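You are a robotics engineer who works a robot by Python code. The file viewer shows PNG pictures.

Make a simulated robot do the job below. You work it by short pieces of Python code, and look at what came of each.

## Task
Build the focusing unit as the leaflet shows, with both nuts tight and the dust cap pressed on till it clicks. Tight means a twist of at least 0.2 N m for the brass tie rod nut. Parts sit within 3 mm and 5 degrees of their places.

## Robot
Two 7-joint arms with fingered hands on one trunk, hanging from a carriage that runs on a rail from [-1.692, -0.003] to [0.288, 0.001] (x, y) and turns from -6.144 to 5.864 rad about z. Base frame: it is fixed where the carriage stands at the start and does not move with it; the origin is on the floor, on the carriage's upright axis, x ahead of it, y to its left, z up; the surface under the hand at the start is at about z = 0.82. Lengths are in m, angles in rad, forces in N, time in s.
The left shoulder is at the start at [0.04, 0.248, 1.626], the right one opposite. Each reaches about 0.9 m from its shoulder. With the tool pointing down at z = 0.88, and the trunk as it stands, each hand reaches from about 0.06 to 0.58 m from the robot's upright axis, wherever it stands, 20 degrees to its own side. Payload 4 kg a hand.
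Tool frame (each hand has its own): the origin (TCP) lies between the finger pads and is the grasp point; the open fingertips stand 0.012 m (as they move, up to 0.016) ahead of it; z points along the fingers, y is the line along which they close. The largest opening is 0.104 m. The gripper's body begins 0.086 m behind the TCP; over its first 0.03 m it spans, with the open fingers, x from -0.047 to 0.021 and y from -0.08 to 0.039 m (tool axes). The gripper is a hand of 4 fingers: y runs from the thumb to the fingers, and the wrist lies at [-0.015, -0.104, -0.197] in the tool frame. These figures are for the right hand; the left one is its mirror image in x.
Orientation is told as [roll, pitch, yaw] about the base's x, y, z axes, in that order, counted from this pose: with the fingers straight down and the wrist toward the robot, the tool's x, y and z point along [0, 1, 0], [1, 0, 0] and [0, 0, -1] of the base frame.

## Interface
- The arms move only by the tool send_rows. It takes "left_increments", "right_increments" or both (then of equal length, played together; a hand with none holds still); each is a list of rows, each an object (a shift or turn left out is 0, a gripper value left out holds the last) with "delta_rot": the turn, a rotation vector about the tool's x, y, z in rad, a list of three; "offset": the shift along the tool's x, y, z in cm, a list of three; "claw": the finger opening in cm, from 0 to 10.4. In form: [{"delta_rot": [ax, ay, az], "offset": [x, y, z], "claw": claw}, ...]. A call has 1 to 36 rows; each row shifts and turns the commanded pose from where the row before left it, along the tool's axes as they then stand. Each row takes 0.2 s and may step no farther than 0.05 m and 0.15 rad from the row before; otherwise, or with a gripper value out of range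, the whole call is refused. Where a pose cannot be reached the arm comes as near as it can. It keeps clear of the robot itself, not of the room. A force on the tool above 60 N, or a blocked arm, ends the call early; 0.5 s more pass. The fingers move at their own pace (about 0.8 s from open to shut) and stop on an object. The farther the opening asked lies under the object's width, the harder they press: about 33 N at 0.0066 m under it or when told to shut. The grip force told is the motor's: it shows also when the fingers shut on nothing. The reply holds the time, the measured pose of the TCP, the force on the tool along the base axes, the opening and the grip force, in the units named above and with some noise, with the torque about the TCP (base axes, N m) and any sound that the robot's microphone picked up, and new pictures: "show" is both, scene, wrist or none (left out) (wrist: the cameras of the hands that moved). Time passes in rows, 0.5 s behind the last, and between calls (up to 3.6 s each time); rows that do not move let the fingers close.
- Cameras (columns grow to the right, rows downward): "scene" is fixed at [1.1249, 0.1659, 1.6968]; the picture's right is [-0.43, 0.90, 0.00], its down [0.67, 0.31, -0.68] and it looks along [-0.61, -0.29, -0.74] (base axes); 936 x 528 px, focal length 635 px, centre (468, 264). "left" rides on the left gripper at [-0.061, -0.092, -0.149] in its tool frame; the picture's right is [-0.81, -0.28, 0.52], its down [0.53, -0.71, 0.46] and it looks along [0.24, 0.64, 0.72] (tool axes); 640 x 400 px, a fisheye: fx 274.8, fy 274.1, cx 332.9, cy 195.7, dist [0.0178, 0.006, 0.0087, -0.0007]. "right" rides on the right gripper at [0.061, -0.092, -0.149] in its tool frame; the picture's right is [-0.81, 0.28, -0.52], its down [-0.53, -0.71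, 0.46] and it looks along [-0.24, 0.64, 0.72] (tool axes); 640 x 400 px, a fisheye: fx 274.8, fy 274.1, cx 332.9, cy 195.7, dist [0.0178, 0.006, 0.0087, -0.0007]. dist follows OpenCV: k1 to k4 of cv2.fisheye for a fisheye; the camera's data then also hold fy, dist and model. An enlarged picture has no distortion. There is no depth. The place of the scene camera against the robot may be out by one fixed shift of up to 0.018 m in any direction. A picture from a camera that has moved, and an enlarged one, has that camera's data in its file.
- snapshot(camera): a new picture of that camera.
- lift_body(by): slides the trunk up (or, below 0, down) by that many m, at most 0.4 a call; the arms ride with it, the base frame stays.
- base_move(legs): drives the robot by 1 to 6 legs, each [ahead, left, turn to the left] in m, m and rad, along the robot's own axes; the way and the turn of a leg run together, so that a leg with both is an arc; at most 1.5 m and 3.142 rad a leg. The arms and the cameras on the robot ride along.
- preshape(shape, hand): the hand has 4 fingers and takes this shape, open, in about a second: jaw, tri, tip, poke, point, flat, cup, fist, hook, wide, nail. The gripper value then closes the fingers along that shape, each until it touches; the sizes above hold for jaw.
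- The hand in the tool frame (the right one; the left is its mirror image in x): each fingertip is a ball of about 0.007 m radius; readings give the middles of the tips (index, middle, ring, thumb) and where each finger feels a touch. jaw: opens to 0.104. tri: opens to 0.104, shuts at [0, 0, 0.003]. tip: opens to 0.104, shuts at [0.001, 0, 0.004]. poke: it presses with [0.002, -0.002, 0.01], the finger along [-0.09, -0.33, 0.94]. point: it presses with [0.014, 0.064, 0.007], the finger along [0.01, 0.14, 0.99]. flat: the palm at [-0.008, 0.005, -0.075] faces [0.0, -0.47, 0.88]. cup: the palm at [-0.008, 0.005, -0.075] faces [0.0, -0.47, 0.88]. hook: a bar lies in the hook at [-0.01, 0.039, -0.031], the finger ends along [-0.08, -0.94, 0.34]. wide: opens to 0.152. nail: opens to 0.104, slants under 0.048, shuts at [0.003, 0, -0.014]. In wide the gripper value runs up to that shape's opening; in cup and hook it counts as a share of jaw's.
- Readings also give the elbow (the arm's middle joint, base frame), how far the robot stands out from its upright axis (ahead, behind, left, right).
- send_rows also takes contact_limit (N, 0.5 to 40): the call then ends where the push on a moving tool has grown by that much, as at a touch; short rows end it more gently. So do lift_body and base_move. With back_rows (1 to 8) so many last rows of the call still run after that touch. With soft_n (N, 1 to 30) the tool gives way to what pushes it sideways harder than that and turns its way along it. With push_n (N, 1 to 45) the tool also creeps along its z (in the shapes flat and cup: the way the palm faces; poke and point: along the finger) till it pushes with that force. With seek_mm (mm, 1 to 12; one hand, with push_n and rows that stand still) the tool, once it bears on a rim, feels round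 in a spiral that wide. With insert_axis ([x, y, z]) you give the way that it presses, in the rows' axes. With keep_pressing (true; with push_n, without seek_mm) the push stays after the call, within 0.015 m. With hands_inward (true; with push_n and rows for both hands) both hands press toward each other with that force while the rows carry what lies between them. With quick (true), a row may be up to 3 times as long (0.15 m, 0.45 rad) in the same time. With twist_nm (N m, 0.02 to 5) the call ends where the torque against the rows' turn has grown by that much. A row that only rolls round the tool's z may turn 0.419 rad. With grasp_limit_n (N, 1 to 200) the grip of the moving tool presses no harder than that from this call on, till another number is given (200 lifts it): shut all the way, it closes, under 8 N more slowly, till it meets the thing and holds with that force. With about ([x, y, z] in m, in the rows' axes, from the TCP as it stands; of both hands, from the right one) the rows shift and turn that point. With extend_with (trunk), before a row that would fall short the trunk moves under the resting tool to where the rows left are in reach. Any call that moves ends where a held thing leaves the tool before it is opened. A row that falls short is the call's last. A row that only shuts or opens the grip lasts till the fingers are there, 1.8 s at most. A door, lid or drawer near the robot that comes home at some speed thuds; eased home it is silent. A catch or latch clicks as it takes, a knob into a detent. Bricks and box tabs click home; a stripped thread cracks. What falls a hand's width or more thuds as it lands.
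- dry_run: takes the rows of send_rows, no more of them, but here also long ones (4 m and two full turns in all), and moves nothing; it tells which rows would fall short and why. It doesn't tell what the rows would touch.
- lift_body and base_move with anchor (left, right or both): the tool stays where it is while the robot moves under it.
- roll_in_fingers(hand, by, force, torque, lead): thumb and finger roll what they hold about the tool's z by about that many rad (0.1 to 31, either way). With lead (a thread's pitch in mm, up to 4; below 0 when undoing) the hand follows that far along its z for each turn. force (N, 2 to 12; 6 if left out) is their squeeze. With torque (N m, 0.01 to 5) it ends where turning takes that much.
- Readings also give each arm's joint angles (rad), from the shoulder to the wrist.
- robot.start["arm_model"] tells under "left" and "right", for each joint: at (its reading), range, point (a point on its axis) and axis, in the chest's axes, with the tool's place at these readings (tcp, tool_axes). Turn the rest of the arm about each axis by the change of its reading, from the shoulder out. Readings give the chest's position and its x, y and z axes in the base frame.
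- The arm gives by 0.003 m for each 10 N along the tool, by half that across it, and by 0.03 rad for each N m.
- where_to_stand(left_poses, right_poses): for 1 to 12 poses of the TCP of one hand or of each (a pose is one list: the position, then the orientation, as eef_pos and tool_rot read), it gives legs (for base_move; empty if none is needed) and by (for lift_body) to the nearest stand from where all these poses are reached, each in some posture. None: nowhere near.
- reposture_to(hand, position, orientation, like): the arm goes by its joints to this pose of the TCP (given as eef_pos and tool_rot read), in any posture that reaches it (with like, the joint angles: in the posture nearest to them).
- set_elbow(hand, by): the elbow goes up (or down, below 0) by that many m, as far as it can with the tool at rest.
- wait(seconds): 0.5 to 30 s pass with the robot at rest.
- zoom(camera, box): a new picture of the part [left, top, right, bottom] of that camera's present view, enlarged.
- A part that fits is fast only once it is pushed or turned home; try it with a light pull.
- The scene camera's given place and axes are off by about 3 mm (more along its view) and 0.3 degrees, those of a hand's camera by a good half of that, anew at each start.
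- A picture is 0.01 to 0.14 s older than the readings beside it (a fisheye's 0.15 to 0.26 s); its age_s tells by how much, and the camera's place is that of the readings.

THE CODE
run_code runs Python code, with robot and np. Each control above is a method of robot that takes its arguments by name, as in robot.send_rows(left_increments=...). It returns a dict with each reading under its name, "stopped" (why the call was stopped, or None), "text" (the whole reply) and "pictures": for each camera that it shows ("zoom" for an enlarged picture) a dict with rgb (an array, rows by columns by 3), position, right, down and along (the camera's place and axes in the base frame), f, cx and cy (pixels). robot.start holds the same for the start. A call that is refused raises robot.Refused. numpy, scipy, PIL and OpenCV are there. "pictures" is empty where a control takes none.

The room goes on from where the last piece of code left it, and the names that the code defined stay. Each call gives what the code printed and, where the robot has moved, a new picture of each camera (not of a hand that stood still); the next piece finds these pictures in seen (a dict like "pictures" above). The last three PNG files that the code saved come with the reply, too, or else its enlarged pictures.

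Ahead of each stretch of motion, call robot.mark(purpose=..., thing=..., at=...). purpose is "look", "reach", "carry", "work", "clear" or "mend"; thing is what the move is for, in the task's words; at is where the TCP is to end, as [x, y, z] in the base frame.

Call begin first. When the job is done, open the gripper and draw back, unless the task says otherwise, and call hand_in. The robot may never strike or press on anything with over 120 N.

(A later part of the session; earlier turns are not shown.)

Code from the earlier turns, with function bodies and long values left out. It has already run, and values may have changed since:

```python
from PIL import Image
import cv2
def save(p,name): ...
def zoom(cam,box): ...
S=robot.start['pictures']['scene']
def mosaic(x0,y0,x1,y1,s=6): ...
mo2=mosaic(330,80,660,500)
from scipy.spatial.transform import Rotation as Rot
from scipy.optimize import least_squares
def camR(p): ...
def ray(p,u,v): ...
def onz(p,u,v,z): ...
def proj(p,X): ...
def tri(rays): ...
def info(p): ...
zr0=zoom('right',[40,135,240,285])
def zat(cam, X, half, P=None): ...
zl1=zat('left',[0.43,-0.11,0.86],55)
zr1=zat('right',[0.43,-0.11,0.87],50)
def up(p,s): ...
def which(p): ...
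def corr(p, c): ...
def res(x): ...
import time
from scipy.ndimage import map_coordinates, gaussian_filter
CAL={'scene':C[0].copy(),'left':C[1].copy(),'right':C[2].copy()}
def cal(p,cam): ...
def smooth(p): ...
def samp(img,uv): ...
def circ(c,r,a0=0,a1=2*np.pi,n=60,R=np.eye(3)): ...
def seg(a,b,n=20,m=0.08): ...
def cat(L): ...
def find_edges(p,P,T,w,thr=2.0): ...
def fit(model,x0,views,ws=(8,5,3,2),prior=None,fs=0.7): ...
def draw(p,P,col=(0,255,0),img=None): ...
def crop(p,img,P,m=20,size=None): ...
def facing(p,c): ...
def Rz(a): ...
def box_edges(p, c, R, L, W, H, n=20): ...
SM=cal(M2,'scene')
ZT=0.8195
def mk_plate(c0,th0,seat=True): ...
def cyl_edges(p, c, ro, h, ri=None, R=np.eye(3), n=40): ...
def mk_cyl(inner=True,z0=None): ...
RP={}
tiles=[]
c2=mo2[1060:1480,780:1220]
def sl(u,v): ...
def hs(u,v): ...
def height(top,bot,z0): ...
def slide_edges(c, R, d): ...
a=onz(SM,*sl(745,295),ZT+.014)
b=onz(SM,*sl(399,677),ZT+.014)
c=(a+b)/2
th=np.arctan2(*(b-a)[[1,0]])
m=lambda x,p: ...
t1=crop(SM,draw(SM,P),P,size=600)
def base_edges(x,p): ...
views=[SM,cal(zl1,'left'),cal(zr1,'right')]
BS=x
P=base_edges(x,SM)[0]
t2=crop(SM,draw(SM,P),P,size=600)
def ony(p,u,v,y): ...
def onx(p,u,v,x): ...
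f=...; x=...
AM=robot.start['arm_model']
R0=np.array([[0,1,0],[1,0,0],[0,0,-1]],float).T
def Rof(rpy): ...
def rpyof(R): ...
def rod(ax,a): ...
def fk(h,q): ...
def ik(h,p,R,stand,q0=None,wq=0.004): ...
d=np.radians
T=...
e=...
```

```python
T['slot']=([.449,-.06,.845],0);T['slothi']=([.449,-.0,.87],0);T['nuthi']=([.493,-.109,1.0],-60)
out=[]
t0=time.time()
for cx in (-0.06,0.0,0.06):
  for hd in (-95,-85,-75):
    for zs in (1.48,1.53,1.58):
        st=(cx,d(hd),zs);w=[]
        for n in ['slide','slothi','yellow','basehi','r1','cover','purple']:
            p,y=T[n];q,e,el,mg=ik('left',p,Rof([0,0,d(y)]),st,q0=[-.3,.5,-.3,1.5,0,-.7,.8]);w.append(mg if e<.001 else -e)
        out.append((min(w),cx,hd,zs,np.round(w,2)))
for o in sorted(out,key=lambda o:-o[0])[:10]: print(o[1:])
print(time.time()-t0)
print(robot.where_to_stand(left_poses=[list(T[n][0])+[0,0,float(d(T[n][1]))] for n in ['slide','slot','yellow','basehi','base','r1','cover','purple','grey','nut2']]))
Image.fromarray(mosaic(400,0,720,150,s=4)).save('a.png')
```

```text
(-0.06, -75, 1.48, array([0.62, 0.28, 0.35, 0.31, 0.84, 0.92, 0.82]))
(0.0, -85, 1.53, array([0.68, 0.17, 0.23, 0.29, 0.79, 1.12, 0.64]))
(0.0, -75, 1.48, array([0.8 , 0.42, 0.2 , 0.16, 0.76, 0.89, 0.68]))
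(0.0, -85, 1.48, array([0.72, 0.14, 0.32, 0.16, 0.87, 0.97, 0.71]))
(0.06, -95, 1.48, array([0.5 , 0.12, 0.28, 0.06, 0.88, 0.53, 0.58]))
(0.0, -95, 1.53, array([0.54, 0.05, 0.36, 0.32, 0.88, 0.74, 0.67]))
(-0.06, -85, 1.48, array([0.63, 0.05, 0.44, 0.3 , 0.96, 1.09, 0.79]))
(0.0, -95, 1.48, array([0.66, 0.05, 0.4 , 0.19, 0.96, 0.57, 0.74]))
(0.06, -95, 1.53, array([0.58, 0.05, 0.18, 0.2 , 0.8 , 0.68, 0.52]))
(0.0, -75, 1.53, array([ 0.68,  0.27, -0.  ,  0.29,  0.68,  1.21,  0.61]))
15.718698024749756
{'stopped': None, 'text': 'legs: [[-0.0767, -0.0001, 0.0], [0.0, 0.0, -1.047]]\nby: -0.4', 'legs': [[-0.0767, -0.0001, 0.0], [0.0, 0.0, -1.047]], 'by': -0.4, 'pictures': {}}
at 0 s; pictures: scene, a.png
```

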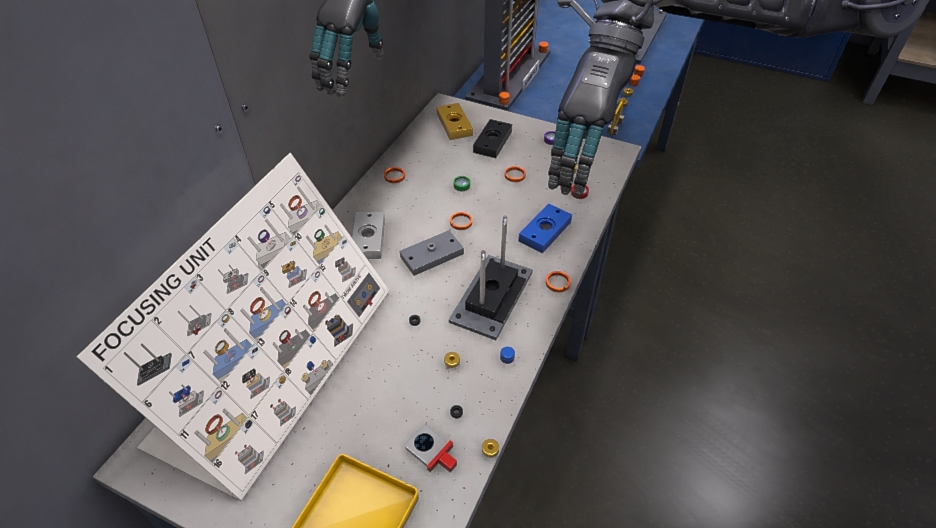

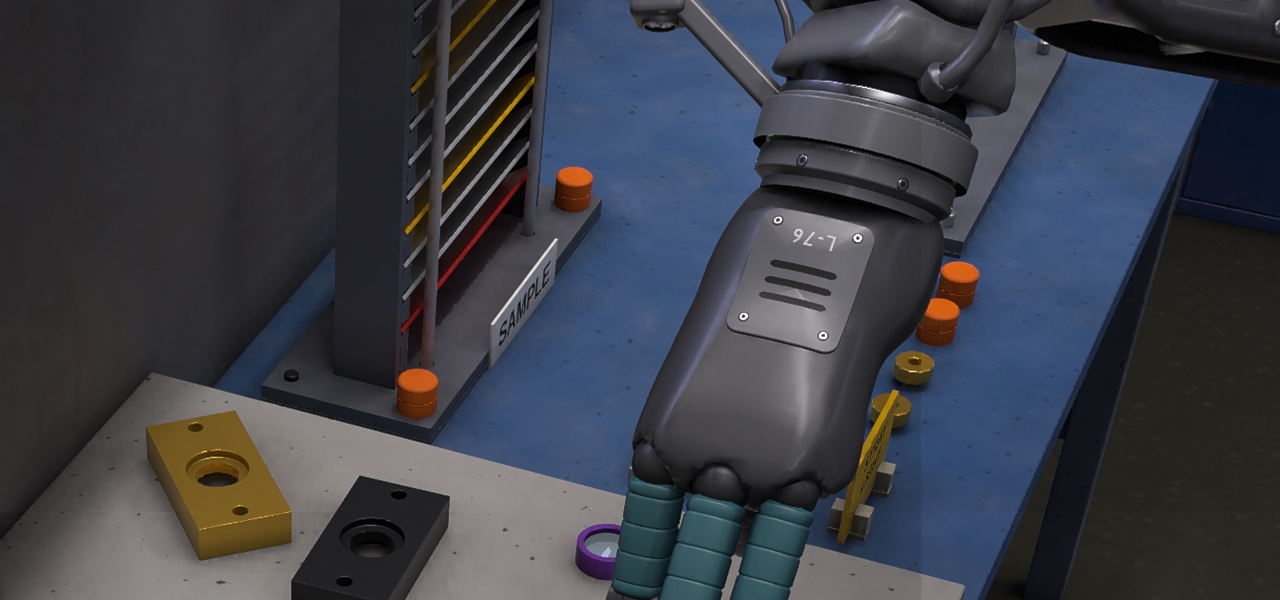

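```python
PR=robot.start['pictures']['right'];PLf=robot.start['pictures']['left']
im=(255*(PR['rgb']/255.)**0.55).astype(np.uint8)
im=cv2.resize(im,None,fx=2,fy=2,interpolation=cv2.INTER_CUBIC)
for y,col in [(-0.5,(255,0,0)),(-0.55,(0,255,0)),(-0.6,(0,0,255))]:
    P=np.array([[x,y,0] for x in np.arange(0,3,.06)])
    for u,v in proj(PR,P): cv2.circle(im,(int(u*2),int(v*2)),2,col,-1)
Image.fromarray(im).save('a.png')
Sc=cal(S,'scene')
for n,(u,v) in dict(tbase=(507.5,107.5),tnear=(499,96),tfar=(533,58),other=(640,61),sign=(611,134),tabedge=(454,96)).items(): print(n,onz(Sc,u,v,.8))
for n,(u,v) in dict(tab1=(438,93.5),tab2=(641,147),tab0=(93,477),leafR=(389,292),leafL=(242,499),leafback=(137,449)).items(): print(n,onz(Sc,u,v,.82))
print(tri([ray(Sc,291,153),ray(PR,316,236)]),tri([ray(Sc,291,153),ray(PLf,628,45)]))
```

```text
tbase [-0.1379 -0.3239  0.8   ]
tnear [-0.1758 -0.3631  0.8   ]
tfar [-0.3858 -0.3525  0.8   ]
other [-0.4942 -0.0842  0.8   ]
sign [-0.1403 -0.0606  0.8   ]
tabedge [-0.1275 -0.4662  0.8   ]
tab1 [-0.0927 -0.4931  0.82  ]
tab2 [-0.0933  0.0196  0.82  ]
tab0 [ 0.9987 -0.4919  0.82  ]
leafR [ 0.5182 -0.2811  0.82  ]
leafL [ 0.9337 -0.2782  0.82  ]
leafback [ 0.9395 -0.4668  0.82  ]
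(array([ 0.5045, -0.4134,  1.0647]), [np.float64(0.025946711779923737), np.float64(0.02594671177992362)]) (array([ 0.5245, -0.4223,  1.0865]), [np.float64(0.0024549746371961482), np.float64(0.0024549746371959526)])
at 0 s; pictures: a.png
```

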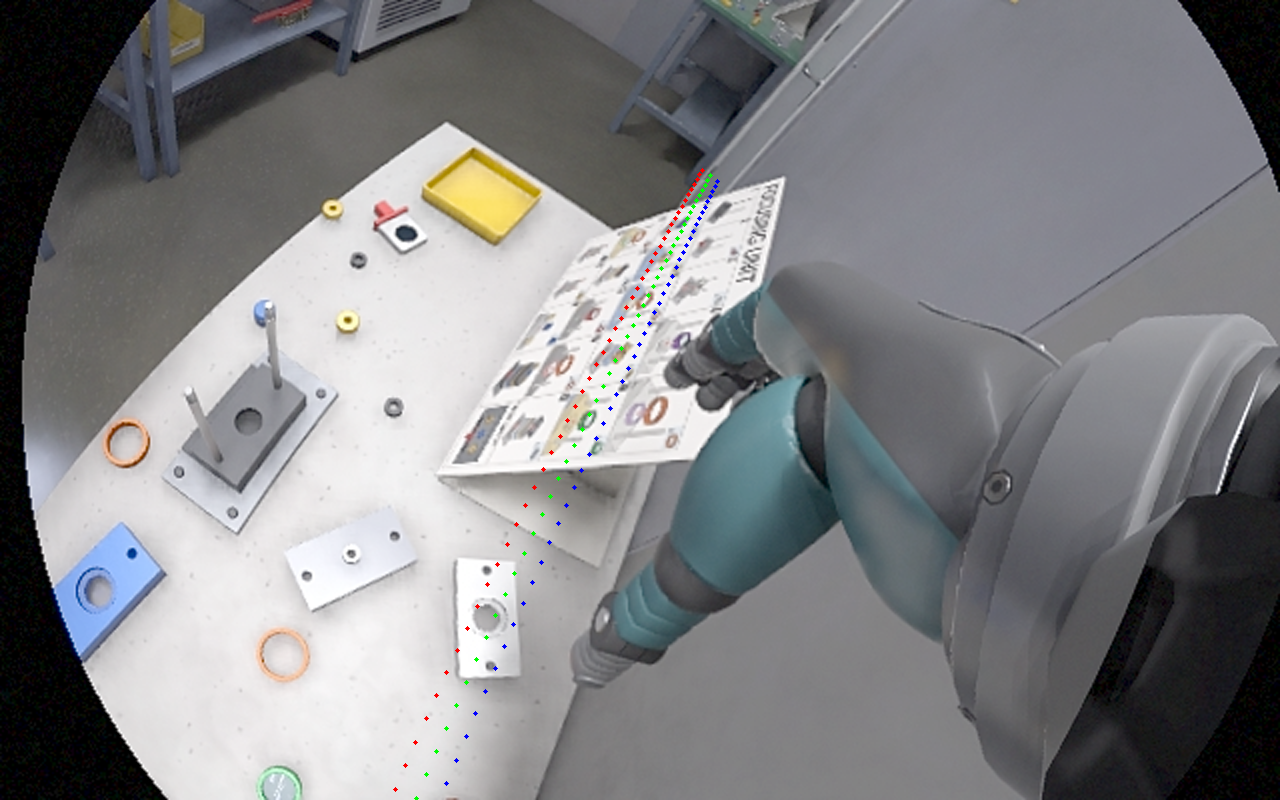

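```python
def vline(p,u,v):
    o,dd=ray(p,u,v);dd=dd.copy();dd[2]=0;o=o.copy();o[2]=0;return o,dd/np.linalg.norm(dd)
for a in [(633,82),(520,163),(325,268)]:
    for b in [(213,55),(253,177)]: print(tri([vline(PR,*a),vline(Sc,*b)])[0])
LAST=robot.start
CMD={}
def meas(h,r=None):
    r=r or LAST;return np.array(r[h+'_eef_pos']),Rof(r[h+'_tool_rot'])
CMD['left']=(np.array([.4597,.0025,1.1788]),Rof([0,0,0]));CMD['right']=(np.array([.4065,-.3593,1.1872]),Rof([0,0,0]))
def rows_to(start,poses,claws=None):
    p,R=start;rows=[]
    for i,(p2,R2) in enumerate(poses):
        row={'offset':[float(v) for v in R.T@(np.array(p2)-p)*100],'delta_rot':[float(v) for v in Rot.from_matrix(R.T@R2).as_rotvec()]}
        if claws is not None and claws[i] is not None: row['claw']=float(claws[i])
        rows.append(row);p,R=np.array(p2),R2
    return rows
def interp(a,b,t):
    return a[0]+(b[0]-a[0])*t,a[1]@Rot.from_rotvec(Rot.from_matrix(a[1].T@b[1]).as_rotvec()*t).as_matrix()
def line(a,b,step=.04,astep=.12):
    n=max(1,int(np.ceil(max(np.linalg.norm(b[0]-a[0])/step,np.linalg.norm(Rot.from_matrix(a[1].T@b[1]).as_rotvec())/astep)-1e-6)))
    return [interp(a,b,(i+1)/n) for i in range(n)]
tg=(np.array([.24,-.20,1.15]),Rof([0,0,0.3]))
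print(robot.dry_run(right_increments=rows_to(CMD['right'],line(CMD['right'],tg)))['text'])
q,e,el,mg=ik('right',*tg,(0,0,1.626),wq=.001);print(q,e,el,mg)
```

```text
[ 0.5502 -0.4937  0.    ]
[ 0.5495 -0.4931  0.    ]
[ 0.5484 -0.4957  0.    ]
[ 0.5477 -0.4951  0.    ]
[ 0.5522 -0.4913  0.    ]
[ 0.5515 -0.4908  0.    ]
every row is in reach
right fingertips at the last pose, as now bent (base frame): [[0.294, -0.177, 1.147], [0.3, -0.193, 1.146], [0.305, -0.209, 1.15], [0.184, -0.217, 1.148]]
[-0.2908  1.207  -0.8904  2.4184 -0.2727 -0.9145  1.2217] 5.73277459125626e-06 [ 0.019  -0.5431  1.4885] 0.0948719413246164
at 0 s; pictures: scene
```

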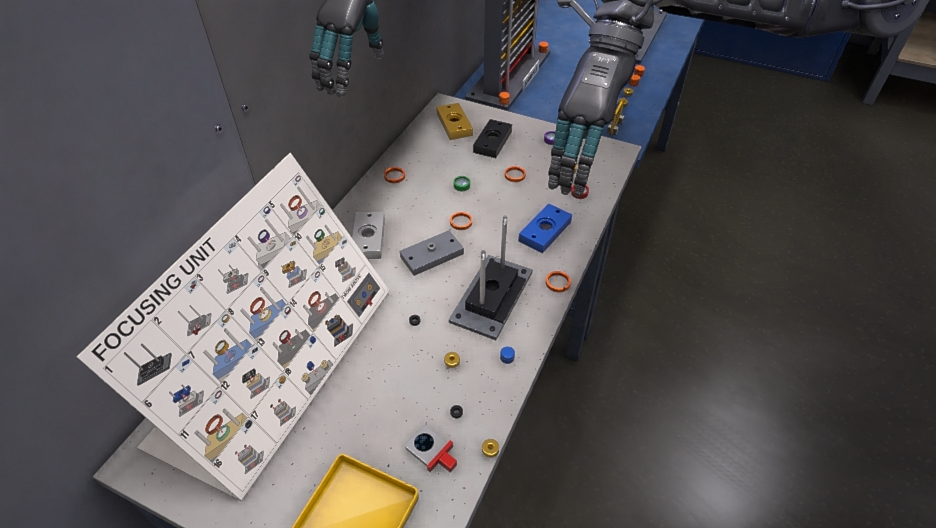

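```python
qt=np.array([-0.85,0.14,0.0,2.3,0.0,-1.35,0.0]);q0=np.array(AM['right']['at'])
for t in np.linspace(0,1,6):
    p,R,pts,_=fk('right',q0+(qt-q0)*t);print((p+[0,0,1.626]).round(3),rpyof(R).round(2),(pts[3]+[0,0,1.626]).round(3),(pts[5]+[0,0,1.626]).round(3))
pt=p+[0,0,1.626]
def show(r,h='left'):
    global LAST;LAST=r
    print('t',r['time_s'],'stop:',r['stopped'],'| pos',r[h+'_eef_pos'],'rot',r[h+'_tool_rot'],'F',r[h+'_force'],'T',r[h+'_torque'],'w',r[h+'_width'],'g',r[h+'_gripper_force'])
robot.mark(purpose='clear',thing='idle right arm, away from the wall before turning',at=[float(v) for v in pt])
r=robot.reposture_to(hand='right',position=[float(v) for v in pt],orientation=[float(v) for v in rpyof(R)],like=[float(v) for v in qt])
LAST=r;print(r['text'])
```

```text
[ 0.406 -0.359  1.187] [0. 0. 0.] [-0.048 -0.415  1.36 ] [ 0.302 -0.374  1.385]
[ 0.356 -0.34   1.152] [-0.03  0.11  0.02] [-0.076 -0.393  1.358] [ 0.275 -0.351  1.36 ]
[ 0.304 -0.322  1.126] [-0.05  0.22  0.03] [-0.104 -0.369  1.359] [ 0.246 -0.328  1.342]
[ 0.252 -0.304  1.107] [-0.07  0.33  0.04] [-0.131 -0.344  1.366] [ 0.218 -0.306  1.328]
[ 0.2   -0.287  1.097] [-0.09  0.44  0.05] [-0.157 -0.319  1.376] [ 0.189 -0.284  1.32 ]
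[ 0.149 -0.271  1.093] [-0.11  0.55  0.05] [-0.181 -0.294  1.391] [ 0.163 -0.264  1.317]
time_s: 1.6
left_eef_pos: [0.4603, 0.003, 1.1788]
left_tool_rot: [-0.001, 0.001, 0.0]
left_force: [-0.3, 0.9, -0.2]
left_torque: [-0.02, -0.03, 0.03]
left_width: 0.1035
left_gripper_force: 0.0
left_shape: jaw
left_fingertips: [[-0.0055, 0.057, 0.0032], [0.0104, 0.0589, 0.0039], [0.0284, 0.0598, 0.0001], [0.0, -0.0591, 0.0022]]
left_joint angles: [0.26, 0.209, -0.883, 1.822, -0.171, -1.419, 0.916]
left_elbow: [0.1428, 0.2934, 1.3179]
right_eef_pos: [0.1495, -0.2712, 1.0938]
right_tool_rot: [-0.109, 0.545, 0.049]
right_force: [1.0, -0.7, 0.5]
right_torque: [-0.01, -0.01, 0.0]
right_width: 0.104
right_gripper_force: 0.1
right_shape: jaw
right_fingertips: [[0.0062, 0.0571, 0.0028], [-0.0115, 0.0587, 0.0048], [-0.0282, 0.0584, 0.0002], [0.0002, -0.059, 0.0024]]
right_joint angles: [-0.852, 0.147, -0.003, 2.302, 0.0, -1.347, 0.007]
right_elbow: [-0.1834, -0.2947, 1.3904]
trunk travel left (down, up): [-0.748, 0.015]
robot x, y, heading: [-0.0009, 0.0024, -0.003]
stands out: [0.536, 0.251, 0.362, 0.351]
chest position: [-0.0001, 0.0011, 1.6257]
chest axes: [[1.0, 0.0, 0.0001], [0.0, 1.0, 0.0], [-0.0001, 0.0, 1.0]]
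at 2 s; pictures: scene, right
```

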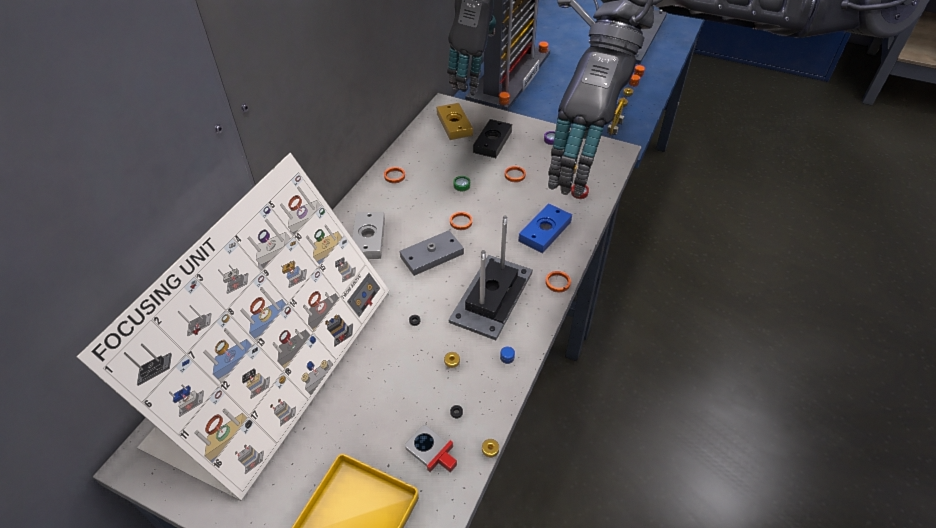

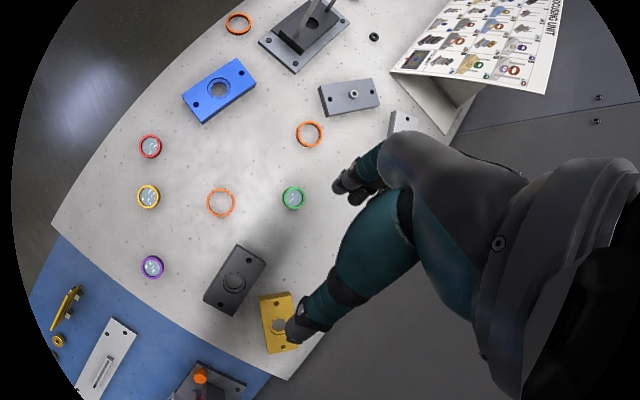

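```python
def ortho(p,x0,y0,x1,y1,z,res):
    xs=np.arange(x0,x1,res);ys=np.arange(y0,y1,res)
    X,Y=np.meshgrid(xs,ys);P=np.c_[X.ravel(),Y.ravel(),np.full(X.size,z)]
    c=(P-p['position'])@camR(p);uv=proj(p,P);uv[c[:,2]<0.01]=-100
    uv=uv.reshape(*X.shape,2).astype(np.float32)-0.5
    H,W=p['rgb'].shape[:2]
    return cv2.remap(p['rgb'],uv[...,0],uv[...,1],cv2.INTER_CUBIC),(uv[...,0]>2)&(uv[...,0]<W-3)&(uv[...,1]>2)&(uv[...,1]<H-3)
mo3=mosaic(300,80,660,528);M3=dict(S);M3['f']=S['f']*6;M3['cx']=(468-300)*6;M3['cy']=(264-80)*6;M3['rgb']=mo3
RES=0.0004;OX,OY=-0.09,-0.49
REF=cal(M3,'scene');REFZ=ZT
refimg,refok=ortho(REF,OX,OY,0.85,0.02,REFZ,RES)
def dog(img):
    g=np.log(img.astype(np.float32).mean(2)+5);return gaussian_filter(g,1.5)-gaussian_filter(g,6)
refd=dog(refimg)
g=refimg.astype(np.float32);sat=(g.max(2)-g.min(2))/(g.max(2)+1);gl=gaussian_filter(np.log(g.mean(2)+5),4)
rough=np.hypot(*np.gradient(gl))
bad=cv2.dilate(((sat>0.2)|(rough>0.016)|~refok).astype(np.uint8),np.ones((25,25)))>0
from scipy.ndimage import minimum_filter
ii,jj=np.nonzero((refd==minimum_filter(refd,21))&(refd<-0.06)&~bad)
SPK=np.c_[OX+jj*RES,OY+ii*RES,np.full(len(ii),REFZ)];SPKij=np.c_[ii,jj];SPKuv=proj(REF,SPK);print(len(SPK))
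def match(p,srch=8,hw=16,thr=0.72):
    uv=proj(p,SPK);H,W=p['rgb'].shape[:2];c=(SPK-p['position'])@camR(p)
    out=[]
    for k in np.nonzero((c[:,2]>0.02)&(uv[:,0]>20)&(uv[:,0]<W-20)&(uv[:,1]>20)&(uv[:,1]<H-20))[0]:
        i,j=SPKij[k];t=refd[i-hw:i+hw+1,j-hw:j+hw+1]
        if t.shape!=(2*hw+1,2*hw+1): continue
        n=hw+srch+10
        im,ok=ortho(p,SPK[k,0]-n*RES,SPK[k,1]-n*RES,SPK[k,0]+(n+.5)*RES,SPK[k,1]+(n+.5)*RES,REFZ,RES)
        if not ok[10:-10,10:-10].all(): continue
        s=cv2.matchTemplate(dog(im)[10:-10,10:-10],t,cv2.TM_CCOEFF_NORMED)
        a,b=np.unravel_index(s.argmax(),s.shape)
        if s[a,b]<thr or min(a,b)<1 or max(a,b)>s.shape[0]-2: continue
        da=0.5*(s[a-1,b]-s[a+1,b])/(s[a-1,b]-2*s[a,b]+s[a+1,b]);db=0.5*(s[a,b-1]-s[a,b+1])/(s[a,b-1]-2*s[a,b]+s[a,b+1])
        X=SPK[k]+[(b+db-srch)*RES,(a+da-srch)*RES,0]
        out.append((k,ray(dict(p,position=np.zeros(3),right=[1,0,0],down=[0,1,0],along=[0,0,1]),*proj(p,X)[0])[1],X-SPK[k]))
    return out
VIEWS=[]
def add_view(cam,zs,name=''):
    ms=[]
    for z in zs: ms+=match(cal(z,cam))
    if len(ms)==0: print('no matches');return
    D=np.array([m[2] for m in ms])*1000
    VIEWS.append(dict(cam=cam,pos=np.array(zs[0]['position']),R=camR(zs[0]),k=np.array([m[0] for m in ms]),d=np.array([m[1] for m in ms]),name=name))
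    print(name,len(ms),'median off',np.median(D,0)[:2],'sd',D.std(0)[:2])
PR2=seen['right']
ZR2=[zat('right',X,55,PR2) for X in ([.1,-.08,.82],[.0,-.2,.82],[.17,-.22,.82],[.3,-.18,.82],[.05,-.33,.82],[.2,-.05,.82])]
add_view('right',ZR2,'r2')
add_view('right',[zr0,zr1],'r0')
PL0=robot.snapshot(camera='left')['pictures']['left']
ZL0=[zat('left',X,50,PL0) for X in ([.4,-.2,.82],[.55,-.15,.82],[.68,-.1,.82],[.3,-.1,.82],[.33,-.28,.82])]
add_view('left',ZL0,'l0')
v=refimg.copy()
for i,j in SPKij: cv2.circle(v,(int(j),int(i)),9,(0,255,0),1)
Image.fromarray(cv2.resize(v[::-1],None,fx=.6,fy=.6,interpolation=cv2.INTER_AREA)).save('a.png')
```

```text
291
r2 2 median off [ 1.1995 -2.7685] sd [0.0229 0.022 ]
r0 119 median off [-1.9949 -1.2445] sd [0.4055 0.3687]
l0 159 median off [-1.1126 -0.3117] sd [0.2615 0.1145]
at 2 s; pictures: a.png
```

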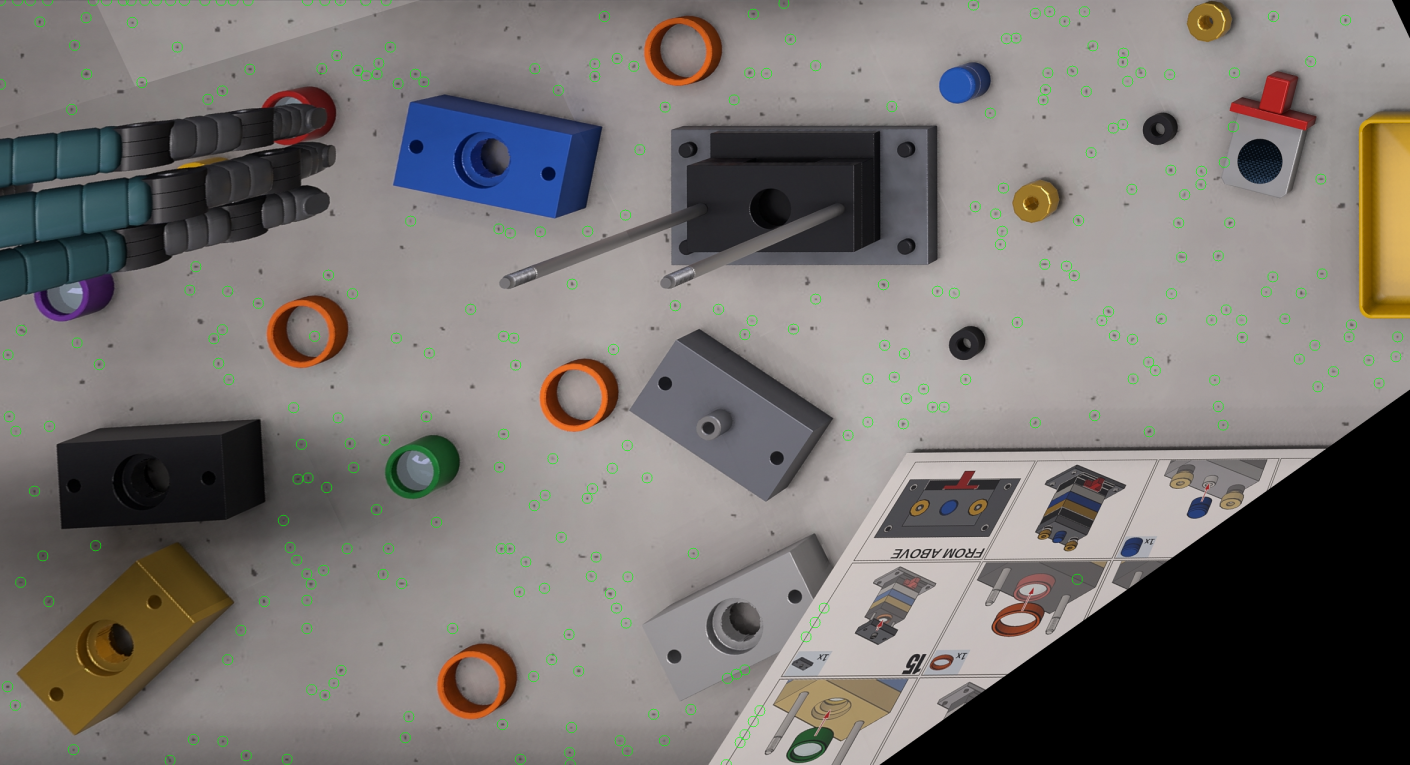

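```python
gm=cv2.medianBlur(refimg,21).astype(np.float32);sat=(gm.max(2)-gm.min(2))/(gm.max(2)+1)
rough=np.hypot(*np.gradient(gaussian_filter(np.log(gm.mean(2)+5),3)))
bad=cv2.dilate(((sat>0.2)|(rough>0.008)|~refok).astype(np.uint8),np.ones((25,25)))>0
ii,jj=np.nonzero((refd==minimum_filter(refd,21))&(refd<-0.06)&~bad)
SPK=np.c_[OX+jj*RES,OY+ii*RES,np.full(len(ii),REFZ)]
keep=~((SPK[:,0]>0.36)&(SPK[:,1]<-0.33))&~((SPK[:,0]>0.48)&(SPK[:,1]<-0.275))&(SPK[:,1]<0.012)
SPK=SPK[keep];SPKij=np.c_[ii,jj][keep];SPKuv=proj(REF,SPK);print(len(SPK))
SPKd=np.c_[(SPKuv[:,0]-M3['cx'])/M3['f'],(SPKuv[:,1]-M3['cy'])/M3['f'],np.ones(len(SPK))]
def add_view(cam,zs,name='',srch=14):
    ms=[]
    for z in zs: ms+=match(cal(z,cam),srch=srch)
    if len(ms)<6: print('few matches',len(ms));return
    D=np.array([m[2] for m in ms])*1000;ok=np.linalg.norm(D-np.median(D,0),axis=1)<2;ms=[m for m,o in zip(ms,ok) if o];D=D[ok]
    VIEWS.append(dict(cam=cam,pos=np.array(zs[0]['position']),R=camR(zs[0]),k=np.array([m[0] for m in ms]),d=np.array([m[1] for m in ms]),name=name))
    print(name,len(ms),'median off',np.median(D,0)[:2],'sd',D.std(0)[:2])
VIEWS.clear()
add_view('right',ZR2,'r2');add_view('right',[zr0,zr1],'r0');add_view('left',ZL0,'l0')
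RS=camR(S);PS=np.array(S['position'])
def BA(sp=0.0005,sr=0.001,verbose=True,apply=True,zprior=None):
    global ZT
    nv=len(VIEWS)
    def f(x):
        cs,cl,cr,z=x[:6],x[6:12],x[12:18],x[18];E=x[19:].reshape(-1,6)
        o=PS+RS@cs[:3];dd=SPKd@(RS@Rot.from_rotvec(cs[3:]).as_matrix()).T
        X=o+dd*((z-o[2])/dd[:,2])[:,None];r=[]
        for V,e in zip(VIEWS,E):
            c=cl if V['cam']=='left' else cr
            R=V['R']@Rot.from_rotvec(c[3:]+e[3:]).as_matrix();p=V['pos']+V['R']@(c[:3]+e[:3])
            dw=V['d']@R.T;Y=p+dw*((z-p[2])/dw[:,2])[:,None]
            r.append(((Y-X[V['k']])[:,:2]/0.00015).ravel())
        return np.concatenate(r),np.r_[cs[:3]/.01,cs[3:]/.005,cl[:3]/.0015,cl[3:]/.003,cr[:3]/.0015,cr[3:]/.003,(E[:,:3]/sp).ravel(),(E[:,3:]/sr).ravel(),[] if zprior is None else [(z-zprior[0])/zprior[1]]]
    def g(x):
        a,b=f(x);return np.r_[np.sign(a)*np.sqrt(2*np.log1p(a*a/2)),b]
    s=least_squares(g,np.r_[CAL['scene'],CAL['left'],CAL['right'],ZT,np.zeros(6*nv)],x_scale=1e-3)
    x=s.x;cov=np.sqrt(np.diag(np.linalg.inv(s.jac.T@s.jac)))
    if verbose:
        print('scene',x[:6]*1000,'left',x[6:12]*1000,'right',x[12:18]*1000,'z',x[18],'+-',cov[18],'med res mm',np.median(np.abs(f(x)[0]))*.15)
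        for V,e in zip(VIEWS,x[19:].reshape(-1,6)): print('  ',V['name'],(V['R']@e[:3]*1000).round(2),(V['R']@e[3:]*1000).round(2))
    if apply: CAL['scene'],CAL['left'],CAL['right'],ZT=x[:6],x[6:12],x[12:18],x[18]
BA()
```

```text
315
few matches 5
r0 146 median off [-2.0354 -1.3337] sd [0.395  0.3759]
l0 196 median off [-1.0913 -0.2985] sd [0.2507 0.1113]
scene [-4.9683 -4.1222  6.8449 -0.838   1.5466  3.6573] left [ 0.7788 -0.6821  2.1782 -0.0996  2.0636 -3.0294] right [-0.019  -0.0136 -2.4412  3.087  -0.0189 -0.5939] z 0.8211664008035375 +- 0.003801914435572862 med res mm 0.028224138698563356
   r0 [-0.17  0.07  0.2 ] [ 0.05 -0.26  0.23]
   l0 [ 0.19 -0.05 -0.19] [-0.38  0.05  0.15]
at 2 s; pictures: none, as the robot has not moved
```

```python
add_view('right',ZR2,'r2',srch=30)
print(info(ZR2[0]));print(info(PR2))
BA(apply=False)
```

```text
r2 92 median off [-4.7631 -1.5295] sd [0.1829 0.1766]
{'position': array([ 0.1418, -0.1946,  1.2622]), 'right': array([ 0.5836, -0.7209,  0.3738]), 'down': array([-0.7852, -0.6184,  0.0337]), 'along': array([ 0.2069, -0.3131, -0.9269]), 'f': 959.2, 'cx': 1094.0, 'cy': 484.3, 'age_s': 0.229}
{'position': array([ 0.1418, -0.1946,  1.2622]), 'right': array([ 0.5836, -0.7209,  0.3738]), 'down': array([-0.7852, -0.6184,  0.0337]), 'along': array([ 0.2069, -0.3131, -0.9269]), 'f': 274.8, 'cx': 332.9, 'cy': 195.7, 'fy': 274.1, 'dist': array([ 0.0178,  0.006 ,  0.0087, -0.0007]), 'model': 'fisheye', 'age_s': 0.229}
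scene [-4.333  -1.8423 -0.3438 -0.8636  0.8026  2.9947] left [-0.1541 -0.5068  1.8093 -0.5134  1.7233 -3.7111] right [ 1.2741  0.2078 -2.8007  4.9017  0.4508  0.2299] z 0.8178600752630653 +- 0.0021775413895531864 med res mm 0.028608068656385547
   r0 [-0.48 -0.06  0.2 ] [-0.55  1.64  1.07]
   l0 [ 0.17  0.03 -0.11] [-0.39  0.05  0.24]
   r2 [ 0.31  0.04 -0.08] [ 0.38 -2.18 -0.86]
at 2 s; pictures: none, as the robot has not moved
```

```python
BA(sp=.0005,sr=.002,verbose=False)
za=zoom('right',[20,250,300,400]);zb=zoom('scene',[440,0,640,112.8])
print(info(za),info(zb))
Image.fromarray(np.hstack([za['rgb'][:528],zb['rgb']])).save('a.png')
```

```text
{'position': array([ 0.1418, -0.1946,  1.2622]), 'right': array([ 0.5836, -0.7209,  0.3738]), 'down': array([-0.7852, -0.6184,  0.0337]), 'along': array([ 0.2069, -0.3131, -0.9269]), 'f': 316.4, 'cx': 678.3, 'cy': -38.6, 'age_s': 0.229} {'position': array([1.1249, 0.1659, 1.6968]), 'right': array([-0.4276,  0.904 ,  0.    ]), 'down': array([ 0.6654,  0.3148, -0.6769]), 'along': array([-0.6119, -0.2895, -0.7361]), 'f': 2970.2, 'cx': 131.0, 'cy': 1235.5, 'age_s': 0.061}
at 2 s; pictures: a.png
```

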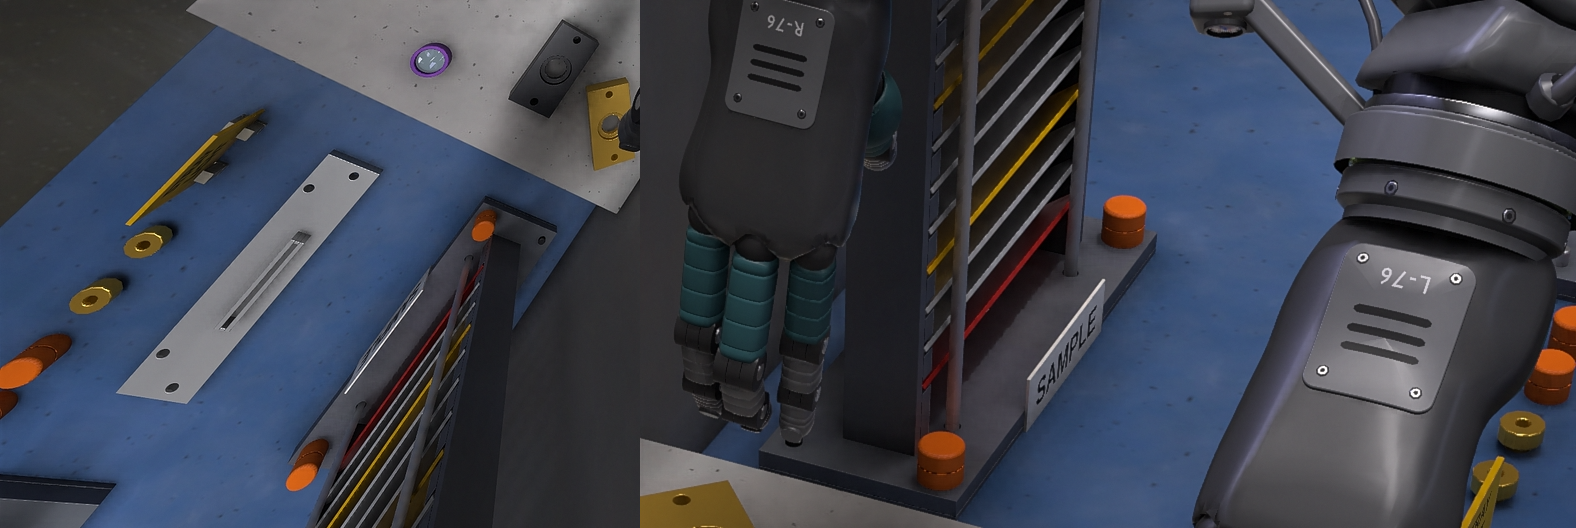

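```python
A=cal(za,'right');B=cal(zb,'scene')
for n,a,b in [('cap1',(482,229),(941-640,443)),('cap2',(300,478),(1124-640,207)),('rod1',(469,260),(953-640,430)),('rod2',(360,405),(1071-640,273)),('col',(492,237),(914-640,452))]:
    print(n,tri([ray(A,*a),ray(B,*b)]))
X=tri([ray(A,469,260),ray(B,313,430)])[0]
print('top of picture at z',onx(B,330,0,X[0]))
p,R=meas('right')
for t in LAST['right_fingertips']: w=p+R@t;print(w,np.hypot(*w[:2]))
for t in ([-.047,.074,-.05],[-.047,.05,-.129],[-.047,.074,0]): w=p+R@t;print(w,np.hypot(*w[:2]))
```

```text
cap1 (array([-0.1955, -0.3566,  0.7954]), [np.float64(0.0013048896018997668), np.float64(0.0013048896018997246)])
cap2 (array([-0.4948, -0.3618,  0.7869]), [np.float64(0.0012592876157453612), np.float64(0.0012592876157452473)])
rod1 (array([-0.2615, -0.3781,  0.7604]), [np.float64(0.0010107726016464061), np.float64(0.0010107726016464543)])
rod2 (array([-0.44  , -0.3744,  0.7676]), [np.float64(0.0005395264281668932), np.float64(0.0005395264281668638)])
col (array([-0.2195, -0.3834,  0.7688]), [np.float64(3.635547118055322e-05), np.float64(3.6355471180492396e-05)])
top of picture at z [-0.2615 -0.3794  1.0096]
[ 0.1962 -0.263   1.0612] 0.32815190806302474
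[ 0.1984 -0.2808  1.0604] 0.3437933751082935
[ 0.2022 -0.2967  1.066 ] 0.35907190624867513
[ 0.0979 -0.2738  1.1223] 0.29075916755538606
[ 0.2431 -0.3079  1.1023] 0.3923386689506441
[ 0.2629 -0.2984  1.1819] 0.3976371677083736
[ 0.2176 -0.3146  1.0598] 0.38257352314368065
at 2 s; pictures: none, as the robot has not moved
```

```python
def dist(a,b): return np.linalg.norm(b[0]-a[0]),np.linalg.norm(Rot.from_matrix(a[1].T@b[1]).as_rotvec())
def path(wps,blend=0.04,v=0.045,w=0.14,acc=0.35):
    pts=[wps[0]]
    bl=blend if hasattr(blend,'__len__') else [blend]*(len(wps)-2)
    def lin(a,b): return [interp(a,b,t) for t in np.linspace(0,1,21)[1:]]
    for i in range(1,len(wps)-1):
        a,b,c=wps[i-1:i+2];la,lc=dist(a,b)[0]+1e-9,dist(b,c)[0]+1e-9
        p=interp(b,a,min(bl[i-1]/la,1 if i==1 else .5));q=interp(b,c,min(bl[i-1]/lc,1 if i==len(wps)-2 else .5))
        pts+=lin(pts[-1],p)
        pts+=[interp(interp(p,b,t),interp(b,q,t),t) for t in np.linspace(0,1,21)[1:]]
    pts+=lin(pts[-1],wps[-1])
    ds=np.array([max(dist(a,b)[0]/v,dist(a,b)[1]/w) for a,b in zip(pts,pts[1:])])+1e-9
    s=np.r_[0,np.cumsum(ds)];sg=np.linspace(0,s[-1],400);sm=(sg[1:]+sg[:-1])/2
    vv=np.minimum(1,np.minimum(np.sqrt(.02+2*acc*sm),np.sqrt(.02+2*acc*(s[-1]-sm))))
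    tt=np.r_[0,np.cumsum(np.diff(sg)/vv)];n=max(1,int(np.ceil(tt[-1])))
    out=[]
    for t in np.linspace(0,tt[-1],n+1)[1:]:
        si=np.interp(t,tt,sg);i=min(np.searchsorted(s,si,side='right')-1,len(ds)-1);out.append(interp(pts[i],pts[i+1],min(1,(si-s[i])/ds[i])))
    out[-1]=wps[-1];return out
def P(p,yaw=0,tilt=0):
    return np.array(p,float),Rof([0,0,np.radians(yaw)])@Rot.from_rotvec([0,np.radians(tilt),0]).as_matrix()
def mark(purpose,thing,at): robot.mark(purpose=purpose,thing=thing,at=[round(float(v),4) for v in at])
def play(poses,claws=None,quiet=False,**kw):
    h='left';rows=rows_to(CMD[h],poses,claws)
    for i in range(0,len(rows),36):
        r=robot.send_rows(left_increments=rows[i:i+36],**kw)
        if r['stopped']: break
    if not quiet: show(r)
    global LAST;LAST=r
    CMD[h]=(np.array(poses[-1][0]),poses[-1][1])
    m=meas(h);e=m[0]-CMD[h][0];er=Rot.from_matrix(m[1]@CMD[h][1].T).as_rotvec()
    if not quiet: print('   meas-cmd mm',(e*1000).round(1),'mrad',(er*1000).round(0),'q',np.round(r['left_joint angles'],2))
    extra=[l for l in r['text'].split('\n') if not l.startswith(('time_s','left_','right_','trunk','robot x','stands','chest'))]
    if extra: print('   ',extra)
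    return r
def dry(poses): return robot.dry_run(left_increments=rows_to(CMD['left'],poses[:36]))['text'].split('\n')[:-1]
tg=P([.57,0.0,1.11],0)
ps=path([CMD['left'],tg]);print(len(ps),dry(ps))
mark('reach','filter slide',[.767,-.038,.83])
r=play(ps)
r=robot.base_move(legs=[[0,0,-1.344],[-0.009,-0.039,0]],anchor='left');LAST=r;print(r['text'])
```

```text
5 ['every row is in reach']
t 3.1 stop: None | pos [0.5696, -0.0001, 1.1088] rot [-0.001, 0.002, 0.0] F [-0.3, 1.0, -0.1] T [-0.02, 0.01, -0.02] w 0.1038 g 0.1
   meas-cmd mm [-0.4 -0.1 -1.2] mrad [-1.  2.  0.] q [ 0.45  0.06 -0.83  1.27 -0.11 -1.1   0.87]
    ["left joints allow a turn about the tool's z of: [1.92, -0.873]"]
time_s: 15.4
left_eef_pos: [0.5721, -0.0016, 1.1095]
left_tool_rot: [-0.002, 0.001, 0.0]
left_force: [0.2, 0.7, -0.5]
left_torque: [0.0, -0.01, -0.03]
left_width: 0.1038
left_gripper_force: 0.0
left_shape: jaw
left_fingertips: [[-0.0055, 0.057, 0.0032], [0.0104, 0.0589, 0.0039], [0.0284, 0.0598, 0.0001], [0.0, -0.0591, 0.0022]]
left_joint angles: [-1.14, 0.534, 0.504, 2.035, 0.038, -0.965, 1.581]
left_elbow: [0.3319, 0.2846, 1.4873]
right_eef_pos: [-0.2697, -0.2054, 1.0929]
right_tool_rot: [-0.109, 0.545, -1.294]
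right_force: [1.2, -0.3, -0.1]
right_torque: [0.01, -0.01, 0.03]
right_width: 0.104
right_gripper_force: 0.0
right_shape: jaw
right_fingertips: [[0.0062, 0.0571, 0.0028], [-0.0115, 0.0587, 0.0048], [-0.0282, 0.0584, 0.0002], [0.0002, -0.059, 0.0024]]
right_joint angles: [-0.852, 0.147, -0.002, 2.304, 0.002, -1.347, 0.007]
right_elbow: [-0.3675, 0.109, 1.3902]
trunk travel left (down, up): [-0.747, 0.016]
robot x, y, heading: [-0.0433, -0.0002, -1.344]
stands out: [0.267, 0.269, 0.673, 0.352]
chest position: [-0.0391, -0.0002, 1.6252]
chest axes: [[0.2236, -0.9747, 0.0001], [0.9747, 0.2236, 0.0002], [-0.0002, 0.0001, 1.0]]
at 15 s; pictures: scene, right, left
```

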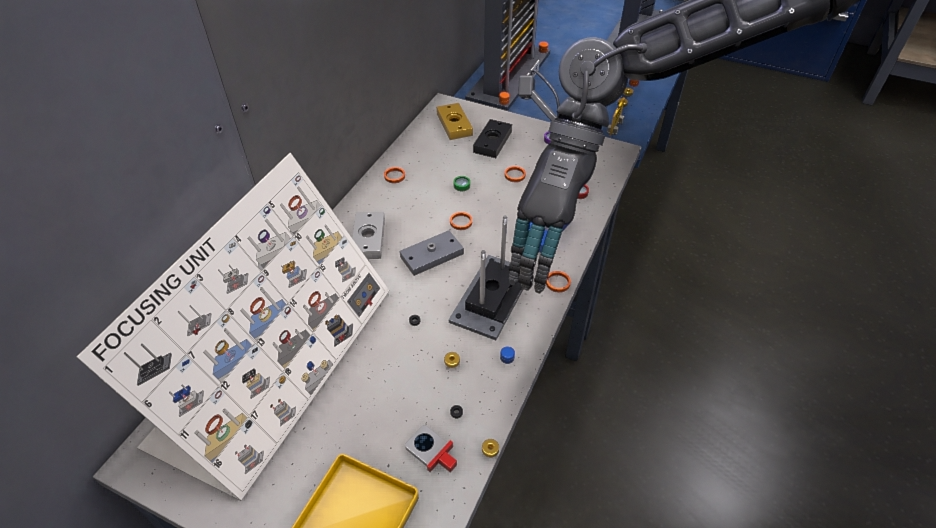

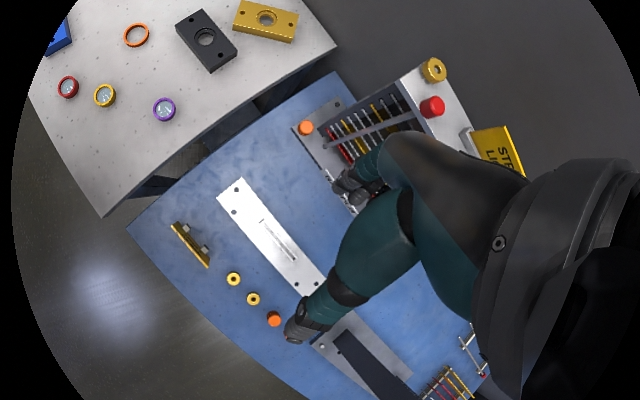

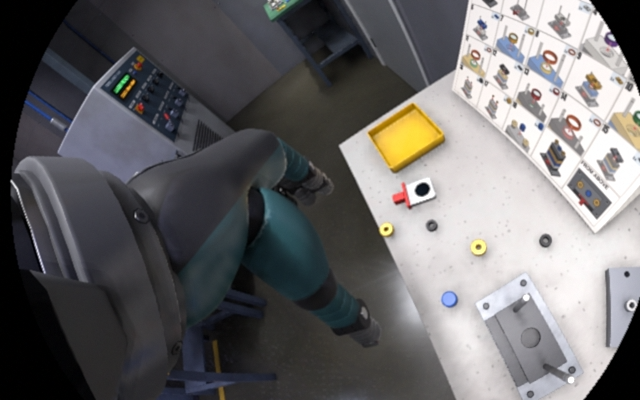

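```python
def snap(cam='left'): return robot.snapshot(camera=cam)['pictures'][cam]
def table_view(name,cam='left',n=6,half=50,srch=14):
    Pp=snap(cam);uv=proj(Pp,SPK);c=(SPK-Pp['position'])@camR(Pp)
    ok=(uv[:,0]>30)&(uv[:,0]<610)&(uv[:,1]>20)&(uv[:,1]<380)&(c[:,2]>0.35*np.linalg.norm(c,axis=1))&(np.linalg.norm(c,axis=1)<.6)
    ok&=(uv[:,0]>335) if cam=='left' else (uv[:,0]<320)
    zs=[]
    for i in range(n):
        idx=np.nonzero(ok)[0]
        if len(idx)<3: break
        D=np.abs(uv[idx][:,None]-uv[idx][None]).max(2)<half*.8;b=D.sum(1).argmax()
        zs.append(zat(cam,SPK[idx[b]],half,Pp));ok[idx[D[b]]]=False
    if zs: add_view(cam,zs,name,srch)
    return zs
_=table_view('l1');_=table_view('r3','right',srch=30)
BA(sp=.0005,sr=.002)
r=robot.lift_body(by=-0.135);show(r)
r=robot.preshape(shape='tip',hand='left');LAST=r;print(r['text'])
```

```text
l1 183 median off [1.2416 0.1688] sd [0.1224 0.0707]
r3 292 median off [-1.2838 -1.6773] sd [0.3142 0.234 ]
scene [-5.9962 -0.6311 -1.1546 -0.7952  1.285   3.5376] left [ 0.4966 -1.0417  1.8906 -0.0392  1.9571 -2.8701] right [ 2.0946  0.124  -2.1911  3.5261  0.7689  0.3104] z 0.816893052423423 +- 0.0015685490639983154 med res mm 0.025011520221496223
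   r0 [-0.25 -0.01 -0.27] [-0.07  0.76  1.26]
   l0 [ 1.01  0.22 -0.45] [-0.57  0.06  0.5 ]
   r2 [ 0.3   0.26 -0.35] [ 1.35 -3.22 -1.05]
   l1 [-0.81 -0.28  0.32] [-0.87  0.1   0.04]
   r3 [-0.27 -0.18  0.75] [0.65 1.37 0.49]
t 17.6 stop: None | pos [0.5707, -0.0015, 0.9749] rot [-0.002, 0.001, 0.0] F [-0.7, 0.3, -0.3] T [-0.02, 0.03, 0.01] w 0.1038 g 0.0
time_s: 18.5
left_eef_pos: [0.5707, -0.0016, 0.9746]
left_tool_rot: [-0.002, 0.001, 0.0]
left_force: [-0.7, -0.9, 0.4]
left_torque: [0.01, 0.0, 0.02]
left_width: 0.0983
left_gripper_force: 0.0
left_shape: tip
left_fingertips: [[-0.0007, 0.0578, 0.0026], [0.0093, -0.003, -0.0445], [0.0253, -0.0082, -0.0525], [0.0, -0.0591, 0.0022]]
left_joint angles: [-1.138, 0.536, 0.503, 2.035, 0.037, -0.967, 1.583]
left_elbow: [0.3325, 0.2841, 1.352]
right_eef_pos: [-0.2708, -0.2062, 0.9596]
right_tool_rot: [-0.11, 0.545, -1.295]
right_force: [0.1, 0.1, -0.2]
right_torque: [0.02, -0.01, 0.04]
right_width: 0.104
right_gripper_force: 0.1
right_shape: jaw
right_fingertips: [[0.0062, 0.0571, 0.0028], [-0.0115, 0.0587, 0.0048], [-0.0282, 0.0584, 0.0002], [0.0002, -0.059, 0.0024]]
right_joint angles: [-0.852, 0.147, -0.002, 2.302, 0.002, -1.347, 0.005]
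right_elbow: [-0.3685, 0.1106, 1.2569]
trunk travel left (down, up): [-0.612, 0.151]
robot x, y, heading: [-0.0433, -0.0002, -1.344]
stands out: [0.267, 0.269, 0.661, 0.352]
chest position: [-0.0401, -0.0003, 1.4909]
chest axes: [[0.2236, -0.9747, 0.0], [0.9747, 0.2236, 0.0], [0.0, 0.0, 1.0]]
at 19 s; pictures: scene, right, left, 100_zoom.png, 101_zoom.png, 102_zoom.png
```

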